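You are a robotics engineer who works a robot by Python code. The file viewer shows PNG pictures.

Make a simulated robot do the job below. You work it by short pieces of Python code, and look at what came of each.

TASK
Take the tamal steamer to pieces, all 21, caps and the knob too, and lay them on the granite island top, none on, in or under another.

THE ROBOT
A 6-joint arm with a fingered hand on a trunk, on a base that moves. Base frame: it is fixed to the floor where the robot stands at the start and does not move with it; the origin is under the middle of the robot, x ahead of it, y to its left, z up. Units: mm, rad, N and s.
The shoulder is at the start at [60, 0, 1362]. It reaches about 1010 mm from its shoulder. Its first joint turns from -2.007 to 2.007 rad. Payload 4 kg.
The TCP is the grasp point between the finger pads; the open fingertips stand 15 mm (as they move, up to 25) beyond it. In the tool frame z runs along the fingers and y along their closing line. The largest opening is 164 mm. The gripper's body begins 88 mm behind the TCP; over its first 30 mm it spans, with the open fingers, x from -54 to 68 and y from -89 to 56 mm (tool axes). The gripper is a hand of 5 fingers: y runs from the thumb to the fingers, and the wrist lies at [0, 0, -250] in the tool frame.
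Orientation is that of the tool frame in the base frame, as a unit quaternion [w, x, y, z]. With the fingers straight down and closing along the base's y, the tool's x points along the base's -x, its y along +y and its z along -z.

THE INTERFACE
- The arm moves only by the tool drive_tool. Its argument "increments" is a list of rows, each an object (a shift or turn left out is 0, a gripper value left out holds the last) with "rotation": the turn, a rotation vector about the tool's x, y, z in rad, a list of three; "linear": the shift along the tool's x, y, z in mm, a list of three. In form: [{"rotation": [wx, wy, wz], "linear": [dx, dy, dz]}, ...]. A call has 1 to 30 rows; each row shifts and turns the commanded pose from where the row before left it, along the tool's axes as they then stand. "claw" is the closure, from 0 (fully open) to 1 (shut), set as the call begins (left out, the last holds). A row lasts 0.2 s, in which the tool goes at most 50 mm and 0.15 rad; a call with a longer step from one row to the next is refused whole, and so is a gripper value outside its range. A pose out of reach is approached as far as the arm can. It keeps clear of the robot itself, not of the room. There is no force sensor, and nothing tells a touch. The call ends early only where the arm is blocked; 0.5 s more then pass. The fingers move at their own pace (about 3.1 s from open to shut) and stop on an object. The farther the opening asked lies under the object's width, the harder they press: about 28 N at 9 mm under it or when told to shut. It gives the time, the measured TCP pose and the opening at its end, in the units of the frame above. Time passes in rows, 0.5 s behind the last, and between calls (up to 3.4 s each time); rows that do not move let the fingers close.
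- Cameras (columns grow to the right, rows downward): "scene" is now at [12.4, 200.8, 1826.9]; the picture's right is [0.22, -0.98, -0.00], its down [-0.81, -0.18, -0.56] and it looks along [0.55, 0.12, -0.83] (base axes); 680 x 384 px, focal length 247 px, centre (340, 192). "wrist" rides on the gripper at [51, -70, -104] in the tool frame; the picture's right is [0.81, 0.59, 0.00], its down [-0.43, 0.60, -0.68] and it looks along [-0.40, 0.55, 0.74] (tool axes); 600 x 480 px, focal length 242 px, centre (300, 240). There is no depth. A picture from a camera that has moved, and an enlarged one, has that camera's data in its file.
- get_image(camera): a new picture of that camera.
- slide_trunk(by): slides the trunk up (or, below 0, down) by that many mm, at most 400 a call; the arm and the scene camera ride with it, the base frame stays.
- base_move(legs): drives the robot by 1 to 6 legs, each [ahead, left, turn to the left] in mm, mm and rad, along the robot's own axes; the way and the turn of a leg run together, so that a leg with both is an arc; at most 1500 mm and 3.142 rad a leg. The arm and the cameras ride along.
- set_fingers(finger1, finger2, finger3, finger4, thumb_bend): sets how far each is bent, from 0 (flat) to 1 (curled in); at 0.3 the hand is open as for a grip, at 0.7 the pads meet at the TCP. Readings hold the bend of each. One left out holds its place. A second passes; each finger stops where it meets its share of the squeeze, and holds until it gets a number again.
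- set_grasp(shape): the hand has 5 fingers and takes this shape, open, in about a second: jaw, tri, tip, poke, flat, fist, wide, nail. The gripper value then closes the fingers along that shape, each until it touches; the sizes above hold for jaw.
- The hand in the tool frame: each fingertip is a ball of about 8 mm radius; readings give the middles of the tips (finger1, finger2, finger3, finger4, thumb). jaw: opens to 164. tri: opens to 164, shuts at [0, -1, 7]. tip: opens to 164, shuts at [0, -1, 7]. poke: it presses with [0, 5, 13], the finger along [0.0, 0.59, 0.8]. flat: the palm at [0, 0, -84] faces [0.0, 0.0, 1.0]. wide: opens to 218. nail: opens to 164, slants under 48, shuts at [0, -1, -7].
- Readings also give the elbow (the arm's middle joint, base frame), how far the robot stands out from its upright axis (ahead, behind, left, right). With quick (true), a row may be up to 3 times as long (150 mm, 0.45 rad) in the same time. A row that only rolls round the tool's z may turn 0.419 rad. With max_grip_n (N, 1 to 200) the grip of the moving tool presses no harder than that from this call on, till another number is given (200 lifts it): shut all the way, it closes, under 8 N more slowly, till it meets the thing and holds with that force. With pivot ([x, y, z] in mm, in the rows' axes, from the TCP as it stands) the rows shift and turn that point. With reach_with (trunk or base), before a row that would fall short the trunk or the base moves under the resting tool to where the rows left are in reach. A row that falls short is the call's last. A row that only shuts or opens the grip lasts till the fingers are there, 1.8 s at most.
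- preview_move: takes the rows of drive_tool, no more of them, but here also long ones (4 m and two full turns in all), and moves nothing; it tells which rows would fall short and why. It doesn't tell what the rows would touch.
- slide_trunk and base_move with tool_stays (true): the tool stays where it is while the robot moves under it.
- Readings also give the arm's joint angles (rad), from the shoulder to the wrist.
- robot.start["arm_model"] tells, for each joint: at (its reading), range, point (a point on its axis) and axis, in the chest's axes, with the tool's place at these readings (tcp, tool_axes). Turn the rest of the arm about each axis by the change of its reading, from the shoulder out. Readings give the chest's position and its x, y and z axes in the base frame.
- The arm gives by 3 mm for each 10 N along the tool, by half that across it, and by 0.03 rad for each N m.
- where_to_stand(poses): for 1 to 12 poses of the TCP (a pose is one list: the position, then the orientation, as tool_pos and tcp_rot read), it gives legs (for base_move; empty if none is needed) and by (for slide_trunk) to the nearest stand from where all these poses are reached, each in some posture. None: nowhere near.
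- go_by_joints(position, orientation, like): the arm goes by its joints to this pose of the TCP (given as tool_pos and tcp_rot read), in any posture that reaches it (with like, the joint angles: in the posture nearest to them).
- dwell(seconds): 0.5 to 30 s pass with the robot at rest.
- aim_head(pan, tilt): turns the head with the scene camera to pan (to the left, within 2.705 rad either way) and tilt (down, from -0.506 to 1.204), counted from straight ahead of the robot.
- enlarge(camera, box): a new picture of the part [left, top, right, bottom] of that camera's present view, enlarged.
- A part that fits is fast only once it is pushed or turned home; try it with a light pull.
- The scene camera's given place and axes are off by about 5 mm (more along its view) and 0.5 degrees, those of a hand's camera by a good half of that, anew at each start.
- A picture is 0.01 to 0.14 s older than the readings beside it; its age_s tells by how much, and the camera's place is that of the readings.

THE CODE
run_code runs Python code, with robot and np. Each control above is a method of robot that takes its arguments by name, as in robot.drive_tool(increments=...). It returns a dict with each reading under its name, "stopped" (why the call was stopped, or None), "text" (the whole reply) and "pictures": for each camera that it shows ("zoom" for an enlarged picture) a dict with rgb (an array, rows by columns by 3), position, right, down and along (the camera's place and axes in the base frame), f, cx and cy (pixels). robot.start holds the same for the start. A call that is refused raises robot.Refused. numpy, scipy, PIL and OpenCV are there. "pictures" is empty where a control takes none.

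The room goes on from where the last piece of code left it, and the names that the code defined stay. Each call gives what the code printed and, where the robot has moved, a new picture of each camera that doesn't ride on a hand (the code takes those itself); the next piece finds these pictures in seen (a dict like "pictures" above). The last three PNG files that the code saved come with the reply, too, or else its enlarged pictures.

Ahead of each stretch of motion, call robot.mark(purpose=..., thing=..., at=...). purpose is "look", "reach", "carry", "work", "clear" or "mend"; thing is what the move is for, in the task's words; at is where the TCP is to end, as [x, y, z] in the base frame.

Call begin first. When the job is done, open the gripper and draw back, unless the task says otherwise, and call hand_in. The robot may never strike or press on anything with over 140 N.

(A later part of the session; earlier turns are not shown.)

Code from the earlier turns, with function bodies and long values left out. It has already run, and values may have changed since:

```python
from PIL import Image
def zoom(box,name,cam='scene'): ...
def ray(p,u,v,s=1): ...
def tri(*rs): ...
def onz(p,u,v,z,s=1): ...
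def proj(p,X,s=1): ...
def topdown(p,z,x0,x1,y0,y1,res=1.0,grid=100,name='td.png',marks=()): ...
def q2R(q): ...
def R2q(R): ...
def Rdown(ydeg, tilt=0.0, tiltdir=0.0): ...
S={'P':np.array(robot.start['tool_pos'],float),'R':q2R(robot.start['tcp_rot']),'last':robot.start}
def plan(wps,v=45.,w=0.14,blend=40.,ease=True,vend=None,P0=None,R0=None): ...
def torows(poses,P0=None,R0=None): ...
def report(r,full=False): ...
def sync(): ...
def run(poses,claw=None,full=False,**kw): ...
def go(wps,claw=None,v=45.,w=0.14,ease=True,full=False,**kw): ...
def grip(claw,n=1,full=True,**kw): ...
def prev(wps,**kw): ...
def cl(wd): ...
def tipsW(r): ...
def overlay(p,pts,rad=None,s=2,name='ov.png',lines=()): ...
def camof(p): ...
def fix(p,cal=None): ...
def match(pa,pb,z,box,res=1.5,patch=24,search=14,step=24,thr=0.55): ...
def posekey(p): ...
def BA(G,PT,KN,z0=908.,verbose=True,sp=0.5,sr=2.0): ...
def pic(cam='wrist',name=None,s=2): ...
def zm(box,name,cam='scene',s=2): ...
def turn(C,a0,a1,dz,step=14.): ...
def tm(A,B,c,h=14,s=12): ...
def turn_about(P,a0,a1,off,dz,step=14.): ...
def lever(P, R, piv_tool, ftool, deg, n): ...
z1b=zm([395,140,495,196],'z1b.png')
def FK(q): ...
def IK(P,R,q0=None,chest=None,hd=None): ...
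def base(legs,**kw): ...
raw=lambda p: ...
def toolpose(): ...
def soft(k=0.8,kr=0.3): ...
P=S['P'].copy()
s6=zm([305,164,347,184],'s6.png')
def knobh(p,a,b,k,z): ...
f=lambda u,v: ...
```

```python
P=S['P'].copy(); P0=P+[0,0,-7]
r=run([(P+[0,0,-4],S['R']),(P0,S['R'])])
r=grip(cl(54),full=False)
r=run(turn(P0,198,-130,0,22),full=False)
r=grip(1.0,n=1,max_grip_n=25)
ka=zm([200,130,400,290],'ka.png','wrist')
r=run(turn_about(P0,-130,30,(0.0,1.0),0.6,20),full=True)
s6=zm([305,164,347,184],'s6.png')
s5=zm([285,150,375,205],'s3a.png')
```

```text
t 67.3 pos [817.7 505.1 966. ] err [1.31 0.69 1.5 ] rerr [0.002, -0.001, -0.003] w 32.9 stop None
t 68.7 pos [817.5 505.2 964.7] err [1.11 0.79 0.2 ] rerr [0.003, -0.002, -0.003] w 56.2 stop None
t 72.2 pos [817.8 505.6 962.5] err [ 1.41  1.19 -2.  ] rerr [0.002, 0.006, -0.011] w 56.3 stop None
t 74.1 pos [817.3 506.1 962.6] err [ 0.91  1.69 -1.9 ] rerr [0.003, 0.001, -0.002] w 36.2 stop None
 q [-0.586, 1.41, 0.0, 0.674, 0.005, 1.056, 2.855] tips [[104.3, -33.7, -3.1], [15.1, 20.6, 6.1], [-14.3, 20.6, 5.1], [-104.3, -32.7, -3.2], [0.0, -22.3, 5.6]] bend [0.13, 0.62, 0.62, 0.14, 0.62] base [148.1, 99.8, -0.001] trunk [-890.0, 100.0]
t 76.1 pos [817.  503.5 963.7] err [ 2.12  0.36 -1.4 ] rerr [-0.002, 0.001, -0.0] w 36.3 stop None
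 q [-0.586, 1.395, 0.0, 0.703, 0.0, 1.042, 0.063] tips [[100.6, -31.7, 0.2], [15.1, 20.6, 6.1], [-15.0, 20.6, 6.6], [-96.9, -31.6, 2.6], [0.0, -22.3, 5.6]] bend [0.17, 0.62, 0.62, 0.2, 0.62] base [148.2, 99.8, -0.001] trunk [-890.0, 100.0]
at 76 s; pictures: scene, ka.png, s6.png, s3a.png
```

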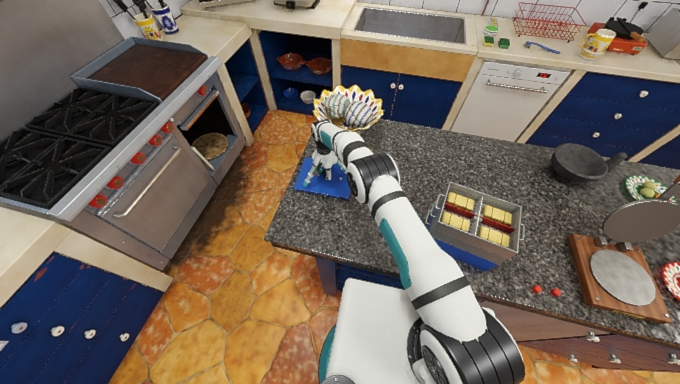

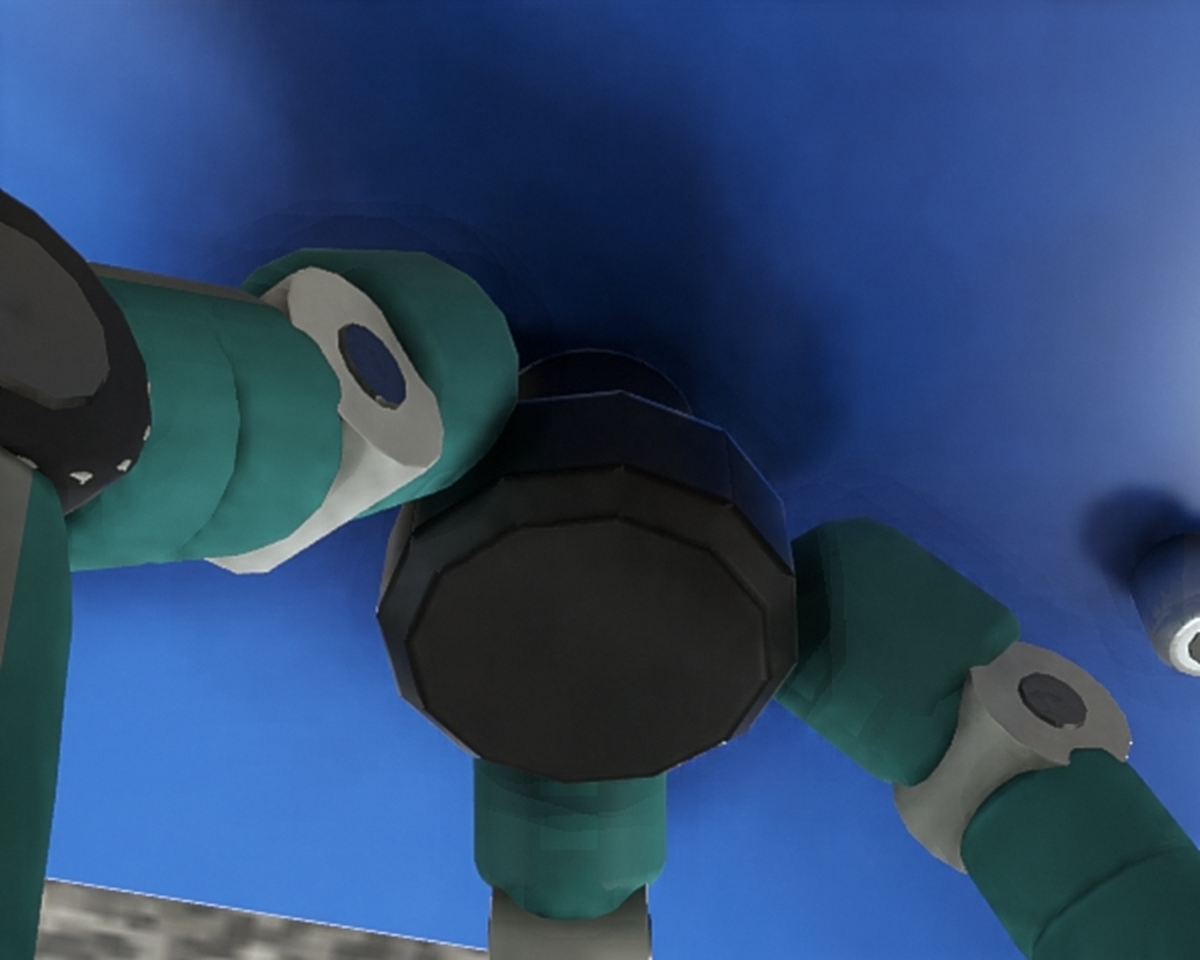

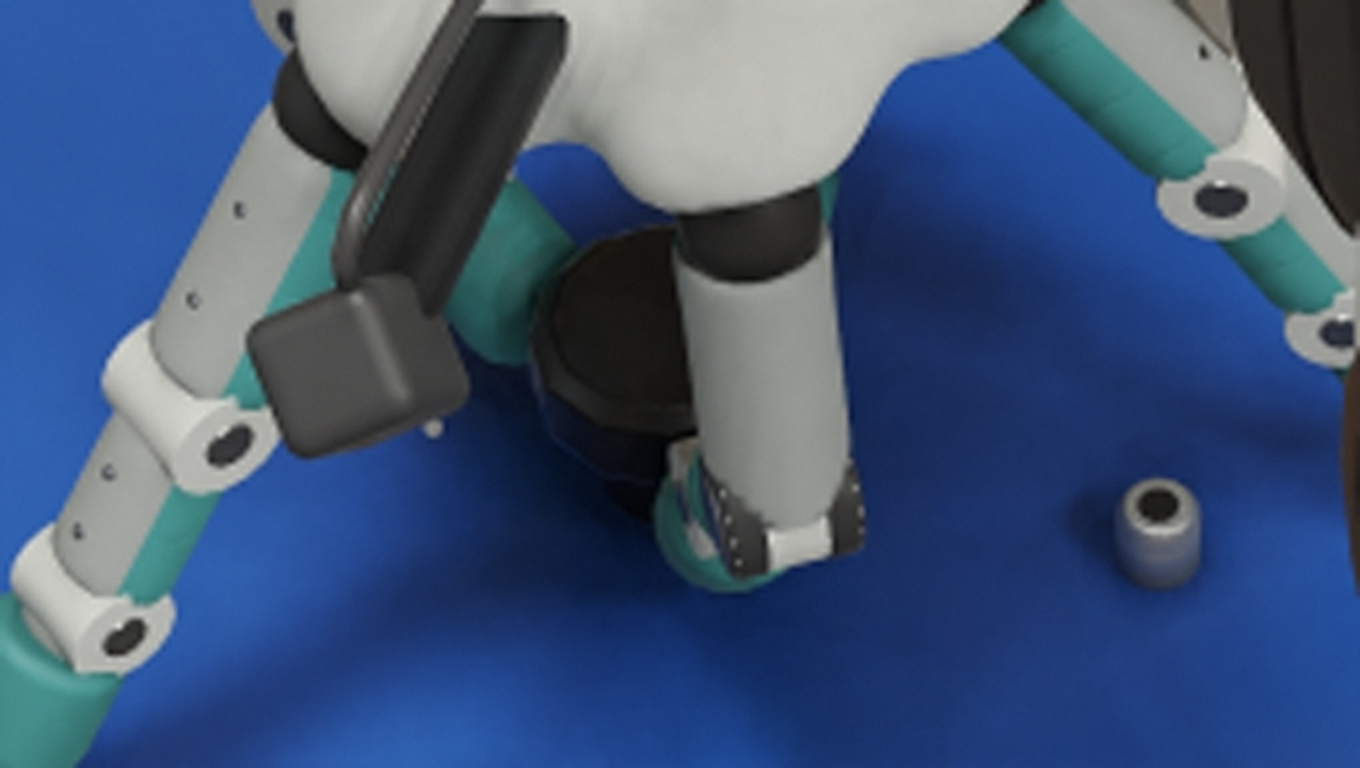

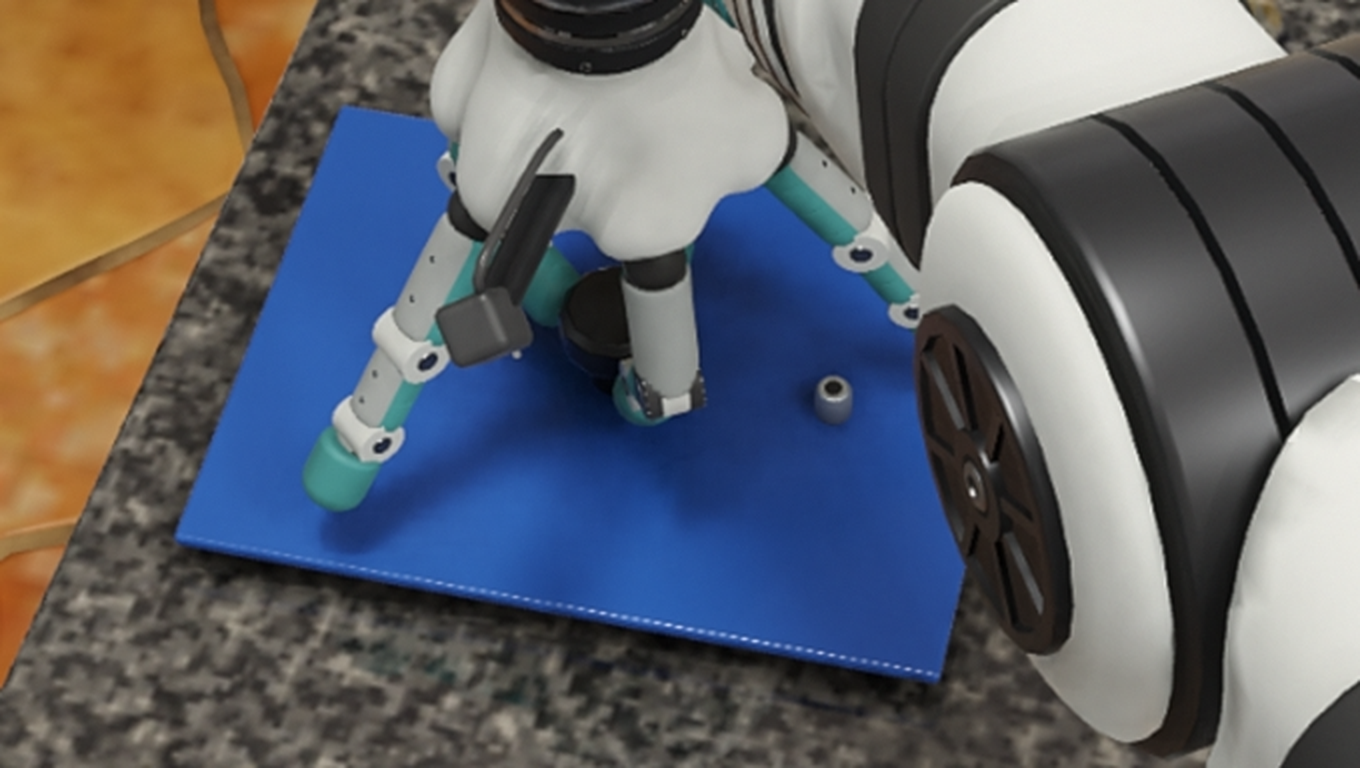

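```python
r=run(turn_about(S['P'].copy(),30,198,(0.0,1.0),0.4,20),full=True)
s6=zm([305,164,347,184],'s6.png')
kb=zm([200,130,400,290],'kb.png','wrist')
s5=zm([285,150,375,205],'s3a.png')
```

```text
t 78.3 pos [818.7 505.8 963.9] err [ 2.    1.85 -1.6 ] rerr [0.001, 0.002, 0.001] w 36.3 stop None
 q [-0.585, 1.407, 0.0, 0.679, 0.003, 1.052, -2.873] tips [[100.6, -31.7, 0.2], [15.7, 20.5, 6.0], [-13.7, 20.3, 5.0], [-96.9, -31.6, 2.6], [0.0, -22.3, 5.6]] bend [0.17, 0.62, 0.62, 0.2, 0.62] base [148.1, 99.8, -0.001] trunk [-890.0, 100.0]
at 78 s; pictures: scene, s6.png, kb.png, s3a.png
```

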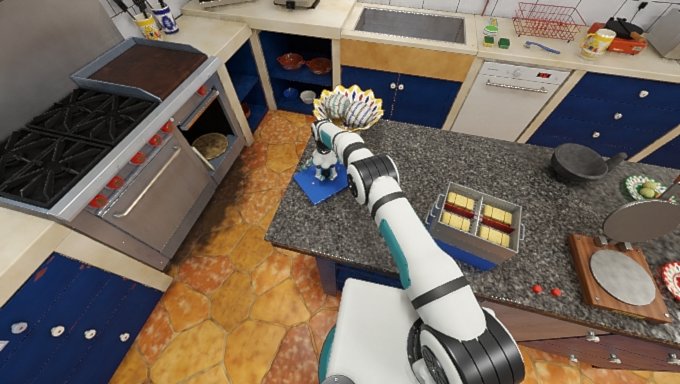

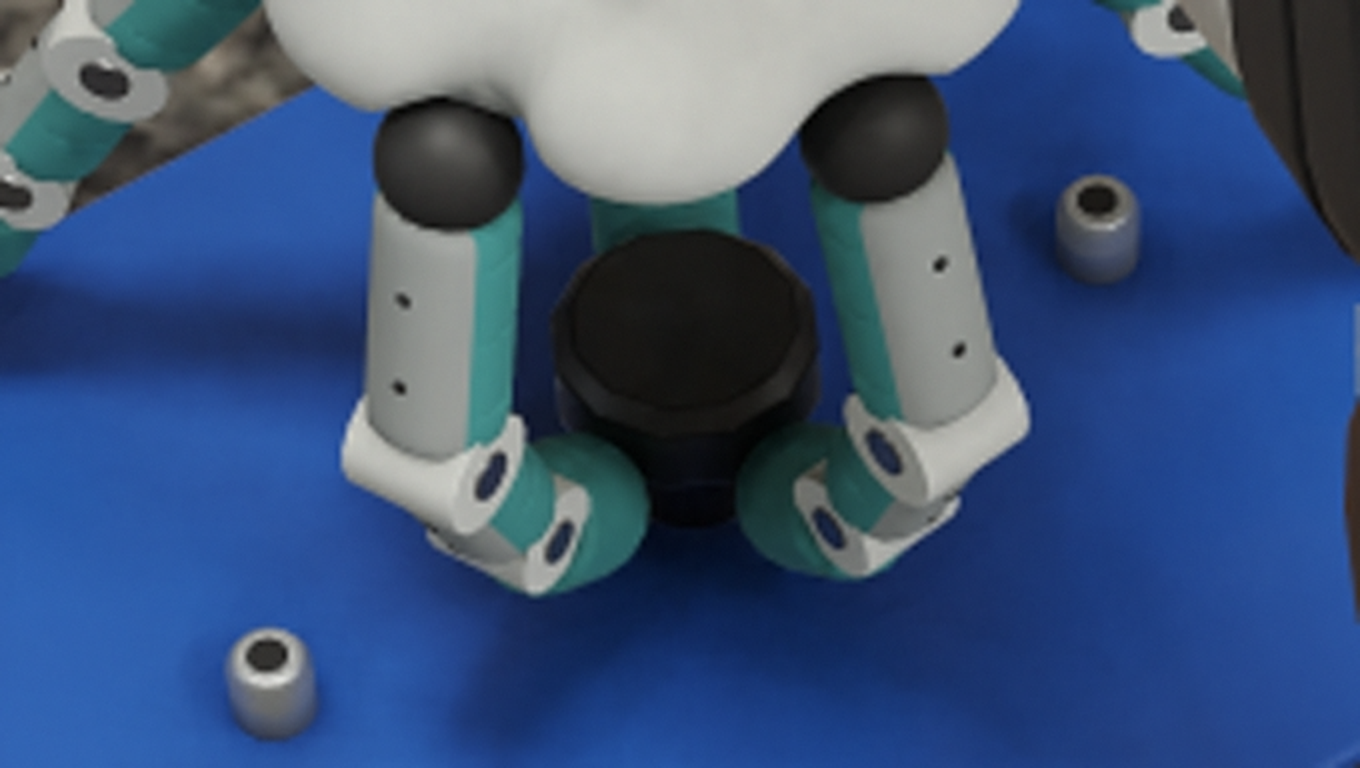

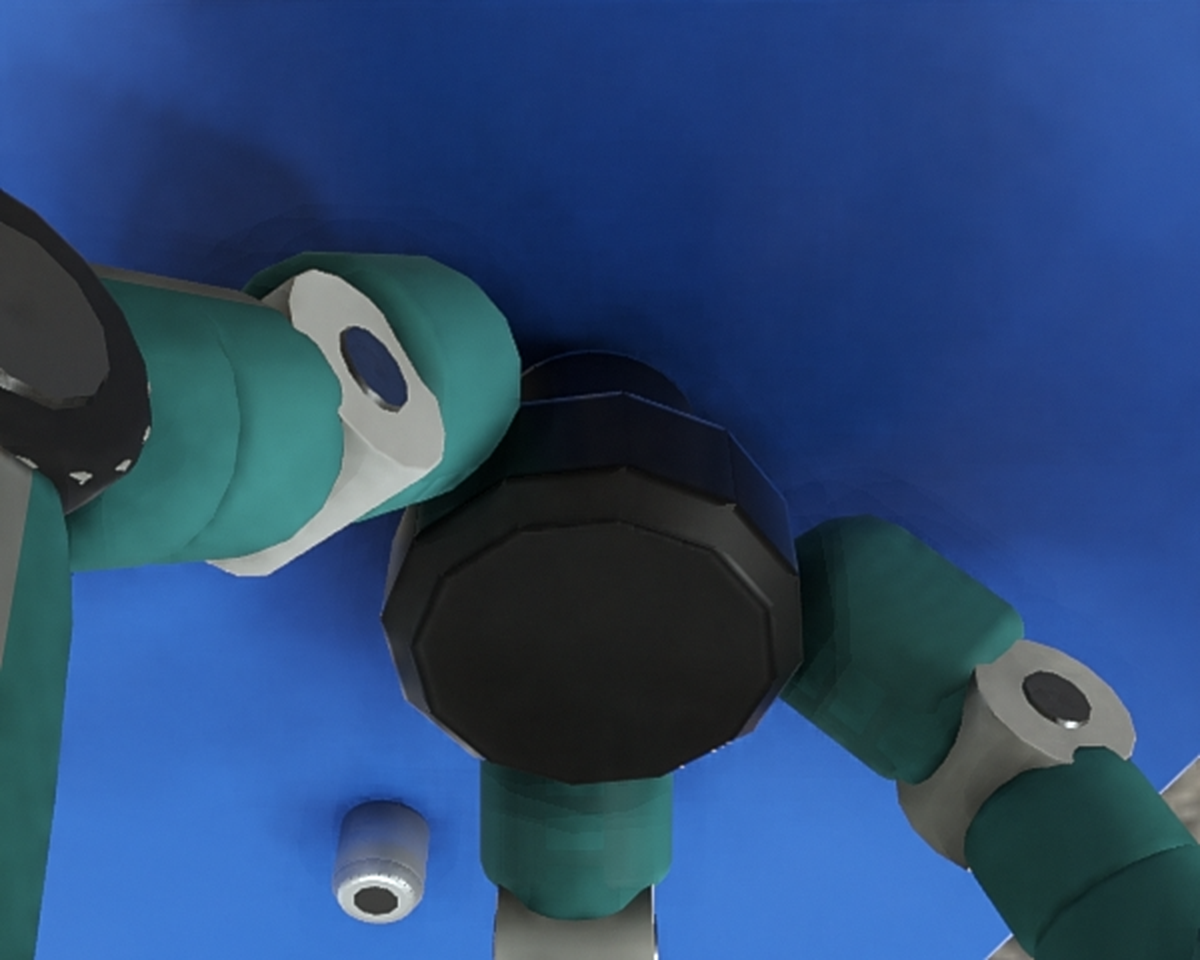

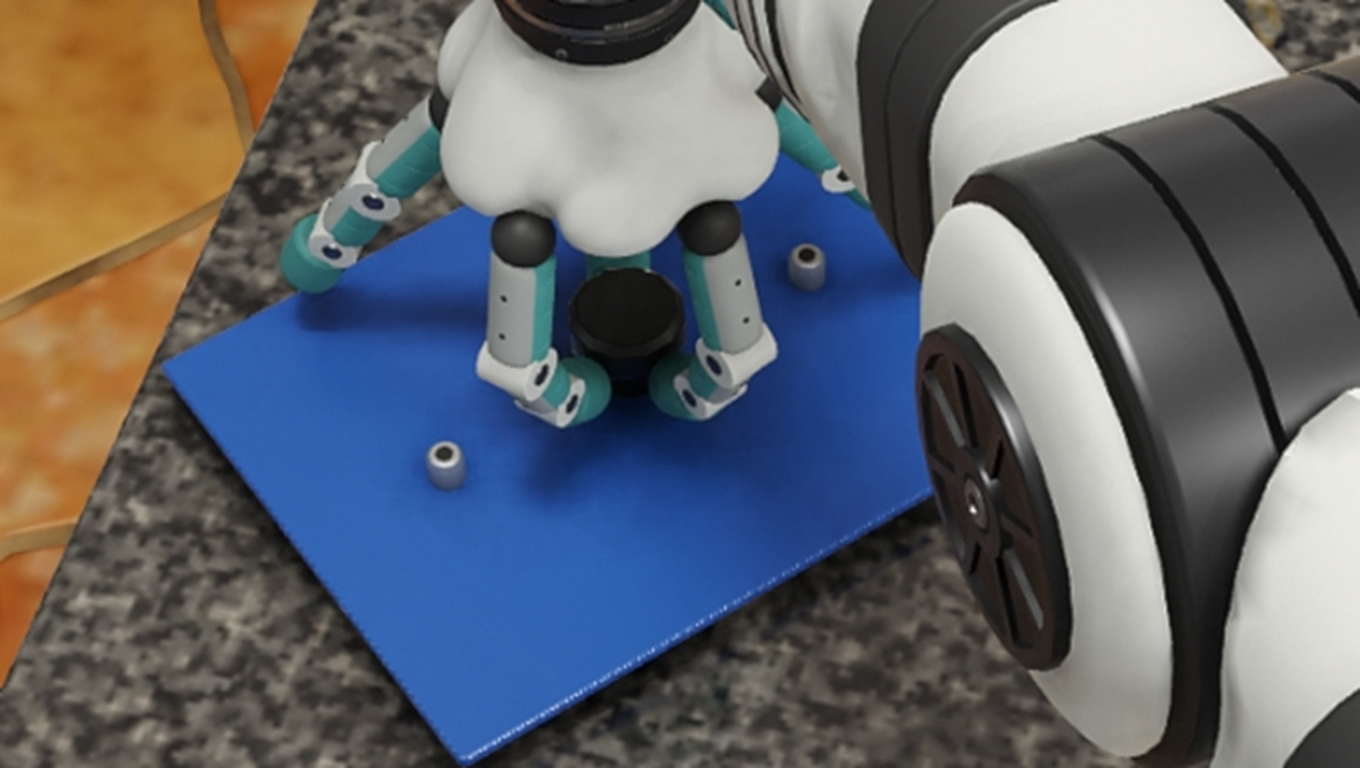

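```python
print('after2',knobh(s6,(267/2,655/2),(1097/2,200/2),(685/2,319/2),946))
print([onz(s5,*uv,933.5,2) for uv in [(162,366),(468,763)]],onz(s5,150,350,920,2))
```

```text
after2 (np.float64(23.37303063894592), [0.1, 0.1], np.float64(139.60356153881284))
[array([789.64, 649.58, 933.5 ]), array([665.57, 512.83, 933.5 ])] [804.58 660.8  920.  ]
at 78 s; pictures: none, as the robot has not moved
```

```python
P=S['P'].copy()
r=run([(P+[0,0,d],S['R']) for d in (3,7)],full=False)
s6=zm([305,164,347,184],'s6.png')
s5=zm([285,150,375,205],'s3a.png')
```

```text
t 79.1 pos [819.1 505.  972.2] err [ 2.4   1.05 -0.3 ] rerr [0.002, -0.001, -0.0] w 36.3 stop None
at 79 s; pictures: scene, s6.png, s3a.png
```

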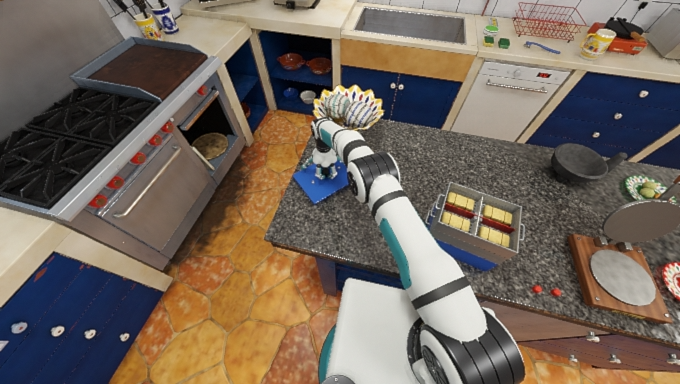

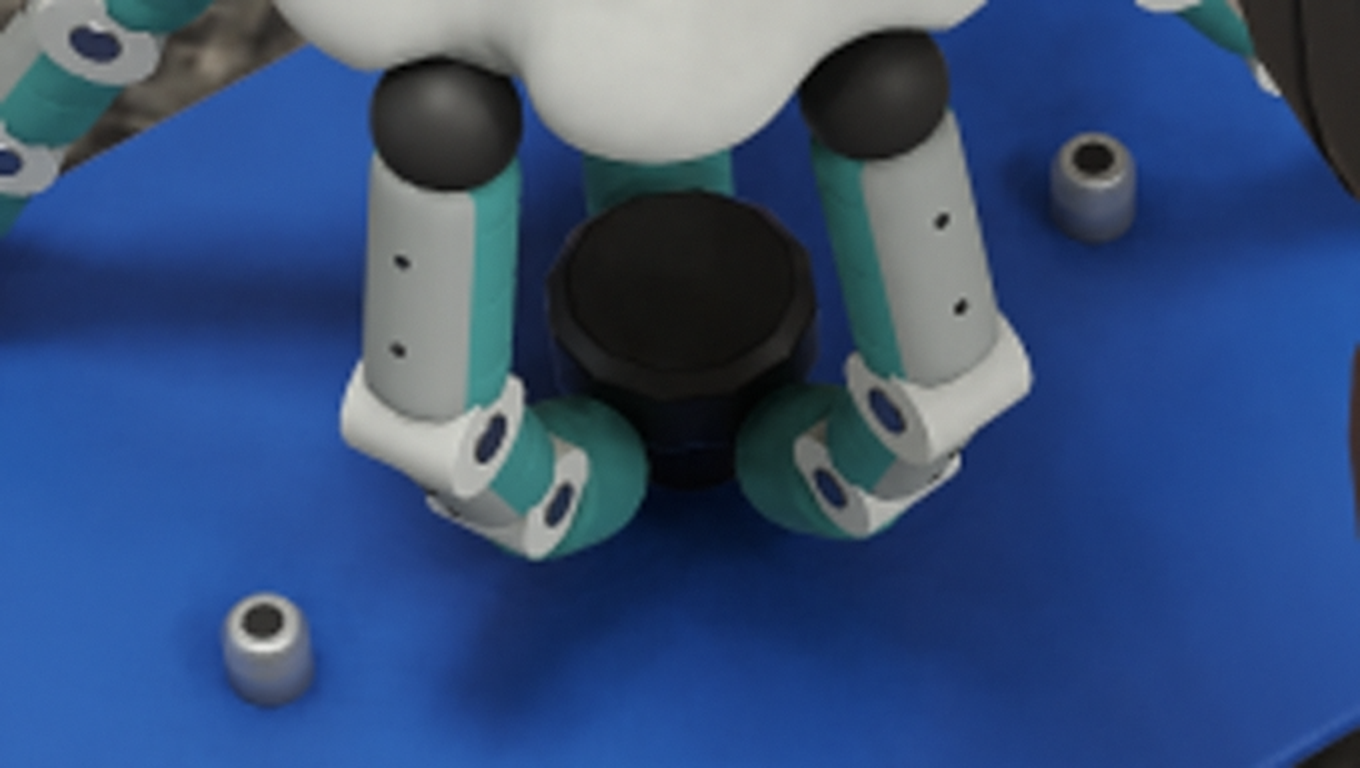

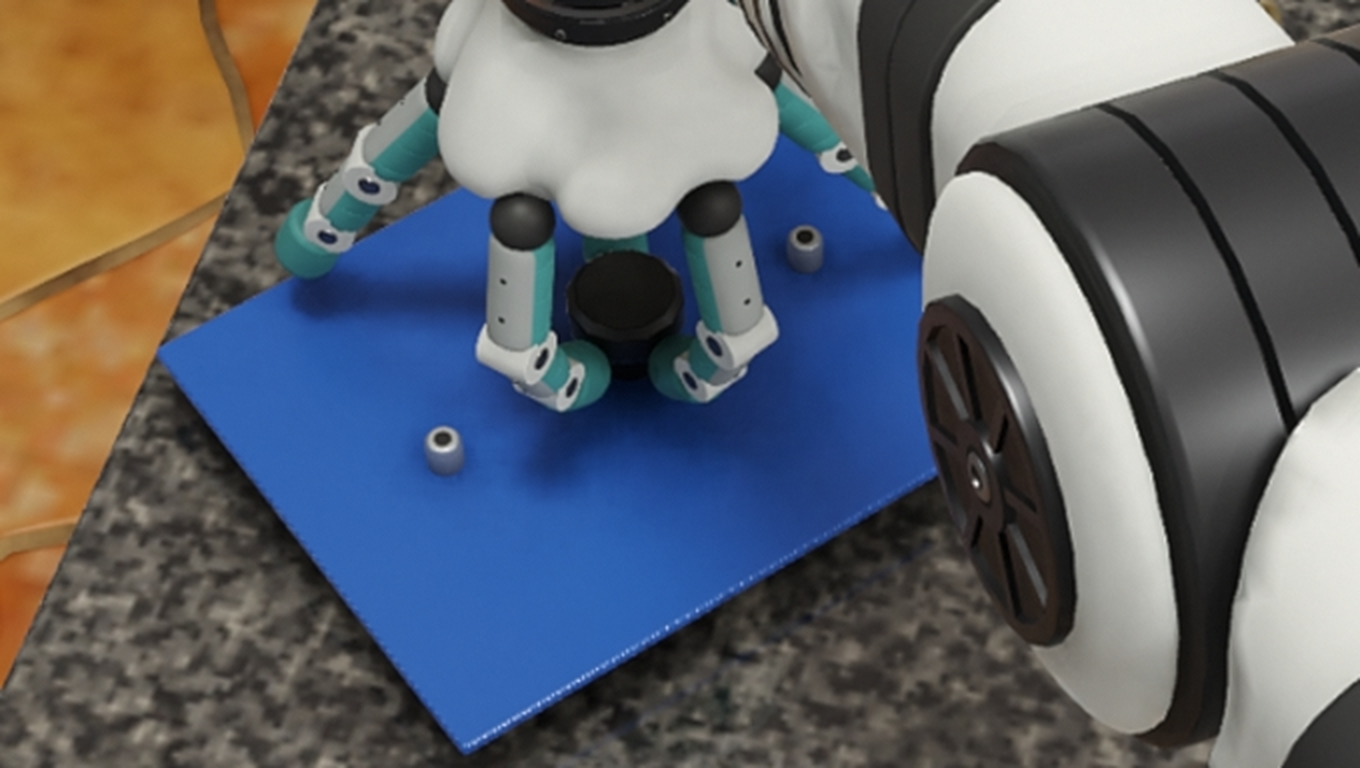

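```python
P=S['P'].copy()
a=turn_about(P,198,148,(0.0,1.0),0,8)
P0=a[-1][0]+[0,0,-7.5]
r=run(a+[(a[-1][0]+[0,0,-4],a[-1][1]),(P0,a[-1][1])])
def stroke(P0,a0,press=2.5):
    r=grip(cl(54),full=False)
    r=run(turn(P0,a0,-130,0,22),full=False)
    r=grip(1.0,n=1,max_grip_n=25,full=False)
    r=run([(P0-[0,0,press],S['R'])]+turn_about(P0-[0,0,press],-130,198,(0.0,1.0),1.2,21),full=True)
stroke(P0,148)
s6=zm([305,164,347,184],'s6.png')
s5=zm([285,150,375,205],'s3a.png')
```

```text
t 81.2 pos [817.5 503.7 963.8] err [ 0.91  0.59 -1.2 ] rerr [-0.001, -0.003, -0.005] w 36.0 stop None
t 82.9 pos [817.2 503.7 963.4] err [ 0.61  0.59 -1.6 ] rerr [0.003, -0.001, -0.002] w 54.6 stop None
t 86.0 pos [818.8 503.1 963.6] err [ 2.21 -0.01 -1.4 ] rerr [-0.002, 0.001, -0.002] w 54.5 stop None
t 88.4 pos [818.6 504.7 964. ] err [ 2.01  1.59 -1.  ] rerr [-0.001, 0.003, 0.0] w 31.2 stop None
t 92.2 pos [818.3 505.5 962.7] err [ 1.4   2.84 -1.  ] rerr [-0.002, 0.001, -0.0] w 30.8 stop None
 q [-0.585, 1.41, 0.0, 0.672, 0.0, 1.058, -2.871] tips [[99.8, -32.1, 0.5], [9.0, 12.4, 2.8], [-10.9, 13.9, 4.7], [-89.1, -29.3, 5.5], [-0.2, -15.4, 2.4]] bend [0.17, 0.68, 0.67, 0.27, 0.63] base [148.1, 99.8, -0.001] trunk [-890.0, 100.0]
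at 92 s; pictures: scene, s6.png, s3a.png
```

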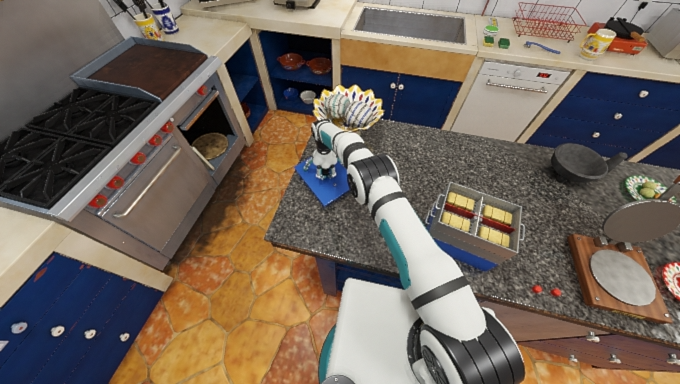

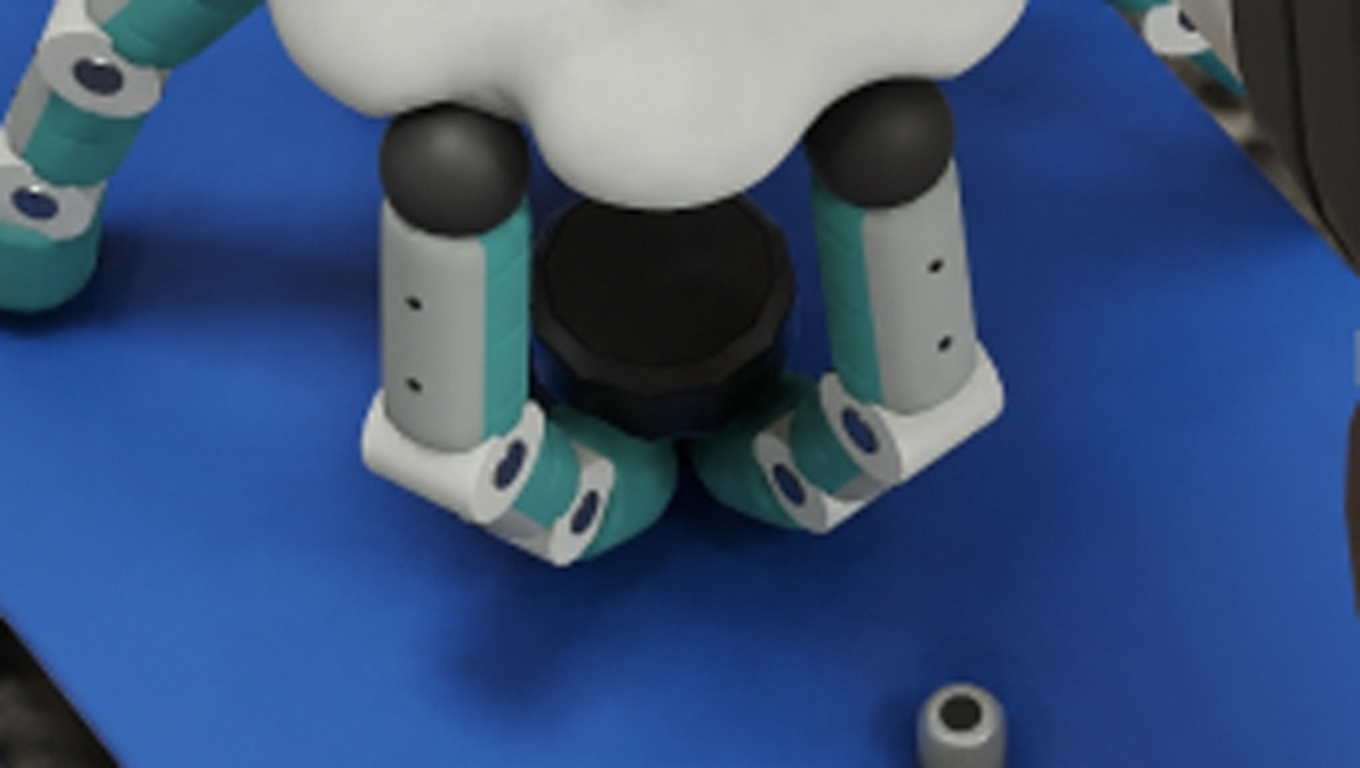

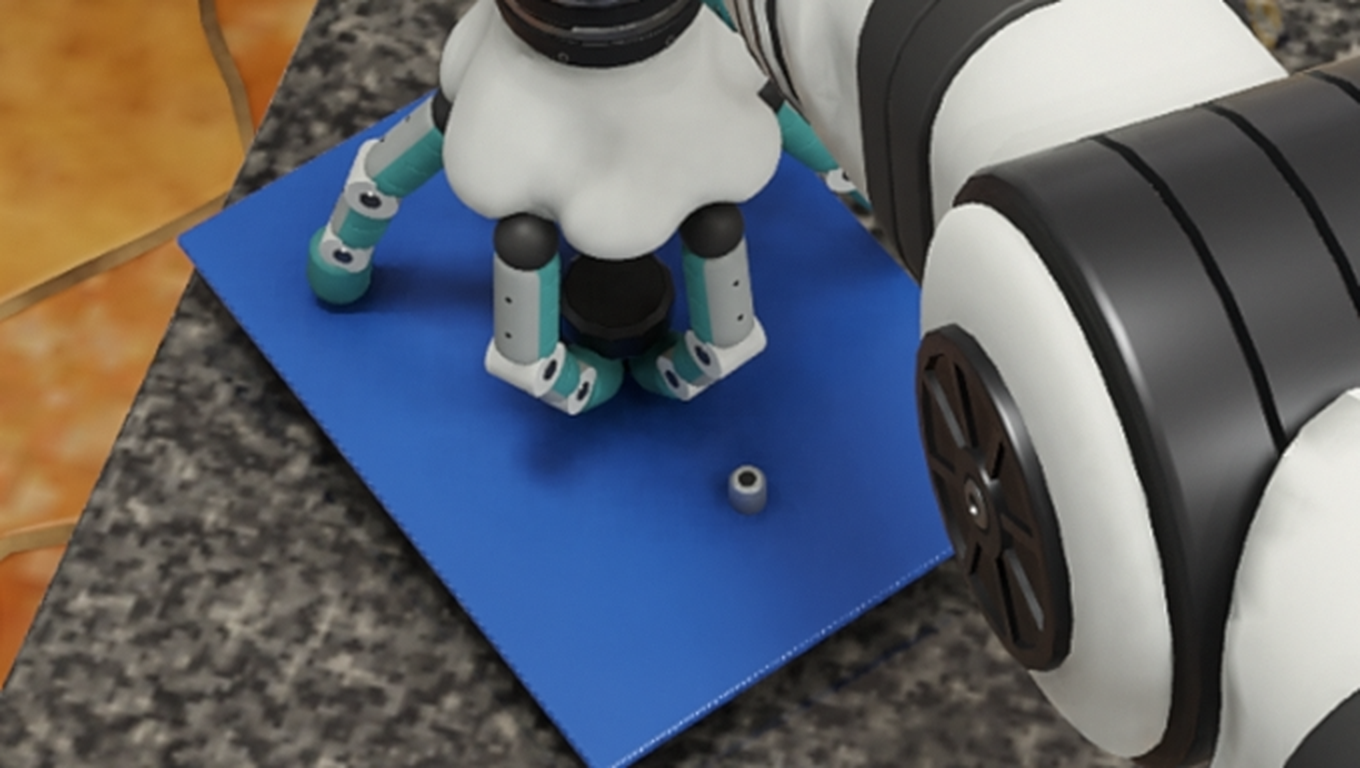

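```python
A=onz(s5,178,238,941,2);B=onz(s5,590,765,941,2);print(A,B,np.degrees(np.arctan2(*(A-B)[[1,0]])))
w9=pic()
print(onz(s6,662,283,975,2),onz(s6,960,713,953,2))
print(tri(ray(s6,662,283,2),(np.array([818.3,505,0]),np.array([0,0,1.]))))
```

```text
[836.36 658.19 941.  ] [668.44 475.49 941.  ] 47.41404700630827
[819.16 503.11 975.  ] [772.28 450.92 953.  ]
(array([818.6 , 504.02, 975.33]), [1.0, 1.0])
at 92 s; pictures: wrist.png
```

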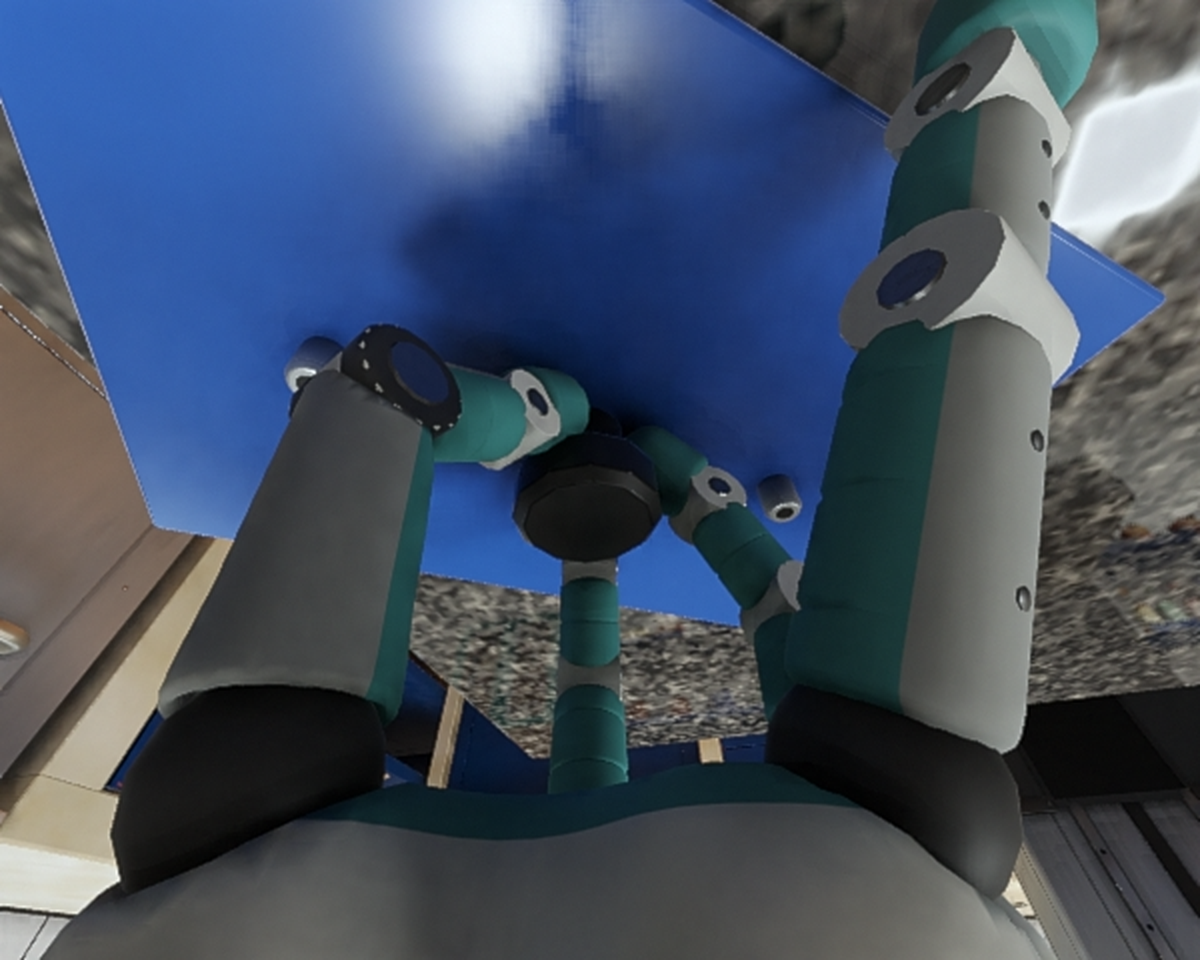

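```python
robot.mark(purpose='mend',thing='lid',at=[818,505,957])
soft(0.8)
P=S['P'].copy()
a=turn(P,198,58,0,11)
P0=a[-1][0]+[0,0,-6.5]
r=run(a+[(a[-1][0]+[0,0,-3.5],a[-1][1]),(P0,a[-1][1])])
r=grip(cl(56),full=False)
s5=zm([285,150,375,205],'s3a.png')
k2=zm([200,130,400,290],'k2.png','wrist')
```

```text
t 95.4 pos [820.3 504.2 956.3] err [ 2.28 -0.73 -0.1 ] rerr [0.002, 0.001, -0.003] w 30.6 stop None
t 97.8 pos [819.5 504.8 955.9] err [ 1.48 -0.13 -0.5 ] rerr [0.001, 0.004, -0.003] w 57.1 stop None
at 98 s; pictures: scene, s3a.png, k2.png
```

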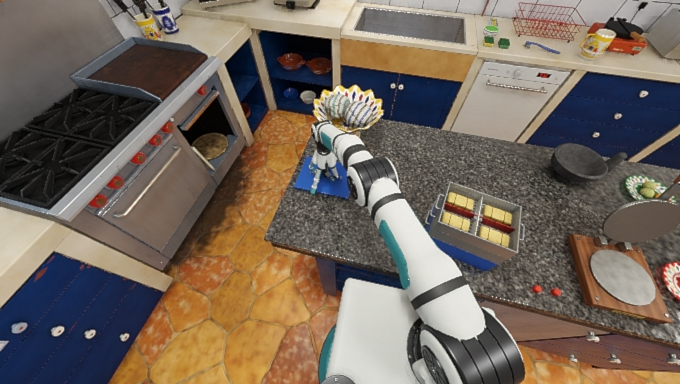

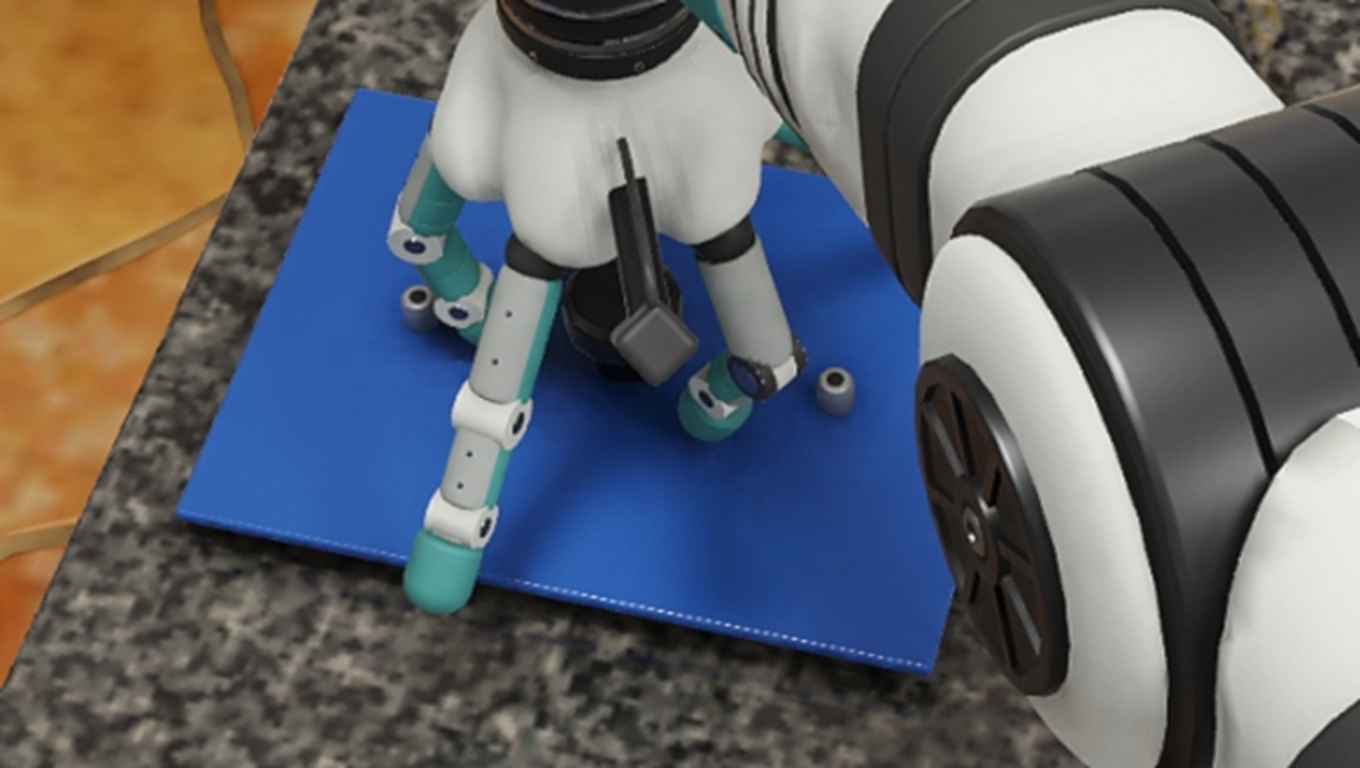

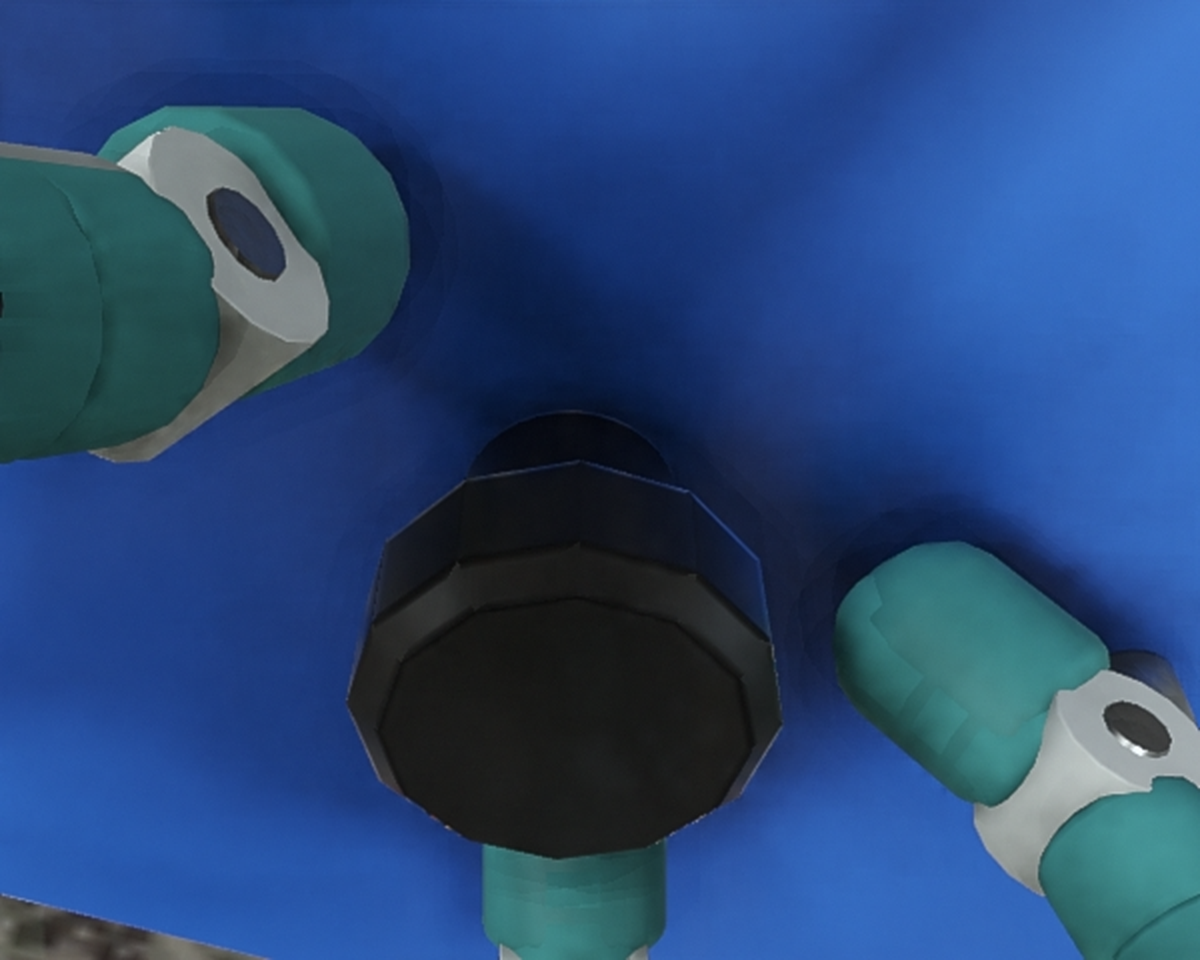

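```python
c=[onz(s5,*uv,933.5,2) for uv in [(357,88),(178,513),(930,669)]];M=(c[0]+c[2])/2;print(c,M)
print(tri(ray(k2,565,722,2),(M,np.array([0,0,1.]))), onz(k2,565,722,969,2))
robot.mark(purpose='work',thing='black knob',at=[820,504,969])
soft(0.7)
KT=onz(k2,565,722,969.5,2); KT=np.array([(KT[0]+M[0])/2,(KT[1]+M[1])/2,969.0]); print(KT)
P=S['P'].copy()
a=turn(P,58,-130,0,22); n=len(a)
a=[(P+(KT-P)*min(1,(i+1)/5),R) for i,(p,R) in enumerate(a)]
# a row that shifts as well may turn only 0.15 rad: shift first, then roll
a=[(P+(KT-P)*.5,Rdown(51)),(KT,Rdown(43))]+turn(KT,43,-130,0,22)
r=run(a)
r=grip(1.0,n=1,max_grip_n=20)
ka=zm([200,130,400,290],'ka.png','wrist')
```

```text
[array([918.64, 621.52, 933.5 ]), array([734.83, 626.52, 933.5 ]), array([727.52, 383.28, 933.5 ])] [823.08 502.4  933.5 ]
(array([822.62, 503.66, 969.17]), [1.3, 1.3]) [822.32 504.98 969.  ]
[822.46 503.6  969.  ]
t 100.3 pos [823.2 503.1 970.7] err [ 0.74 -0.5   1.7 ] rerr [0.006, -0.002, -0.006] w 57.1 stop None
t 101.8 pos [823.1 502.5 969. ] err [ 0.64 -1.1   0.  ] rerr [0.003, 0.001, -0.004] w 34.4 stop None
 q [-0.579, 1.405, 0.0, 0.668, 0.003, 1.065, 2.85] tips [[110.1, -35.6, -7.8], [12.8, 18.9, 6.4], [-13.7, 19.1, 7.4], [-112.1, -35.9, -9.7], [-0.1, -28.0, 6.3]] bend [0.03, 0.63, 0.62, 0.0, 0.61] base [148.1, 99.8, -0.001] trunk [-890.0, 100.0]
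at 102 s; pictures: scene, ka.png
```

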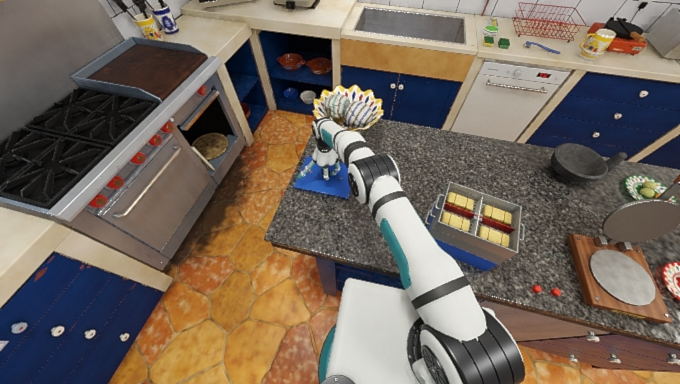

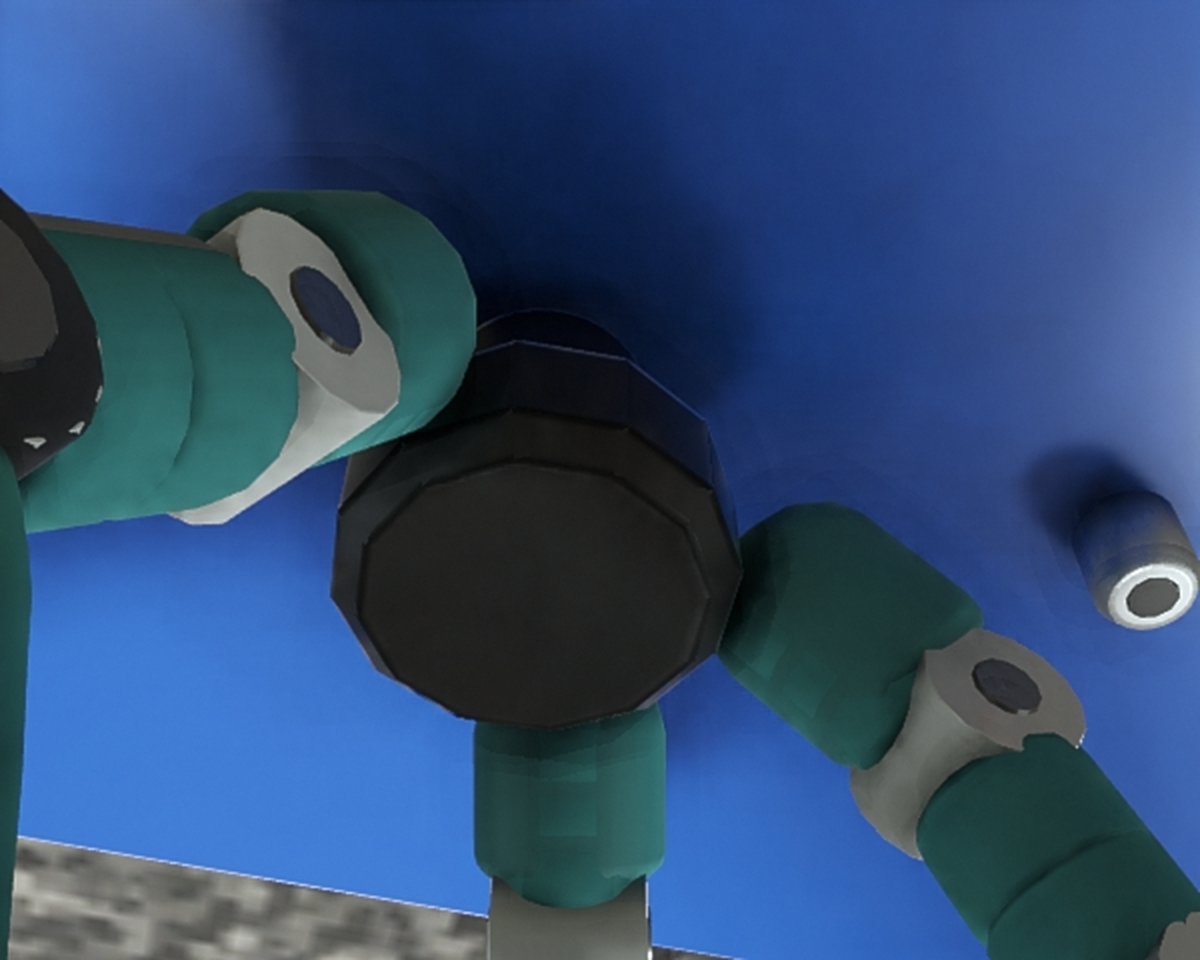

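```python
P=S['P']-[0,0,1.5]
r=run([(P,S['R'])]+turn_about(P,-130,20,(-0.5,-1.2),0.4,20),full=True)
s5=zm([285,150,375,205],'s3a.png')
ka=zm([200,130,400,290],'ka.png','wrist')
```

```text
t 104.1 pos [822.7 505.3 968.2] err [-1.11 -0.42  0.3 ] rerr [0.004, 0.002, 0.001] w 33.7 stop None
 q [-0.579, 1.419, 0.0, 0.642, 0.007, 1.077, 0.227] tips [[91.3, -29.7, 4.4], [12.4, 17.4, 6.1], [-12.9, 18.9, 5.3], [-93.8, -29.6, 4.2], [-0.1, -25.4, 6.7]] bend [0.25, 0.64, 0.63, 0.21, 0.61] base [148.1, 99.8, -0.001] trunk [-890.0, 100.0]
at 104 s; pictures: scene, s3a.png, ka.png
```

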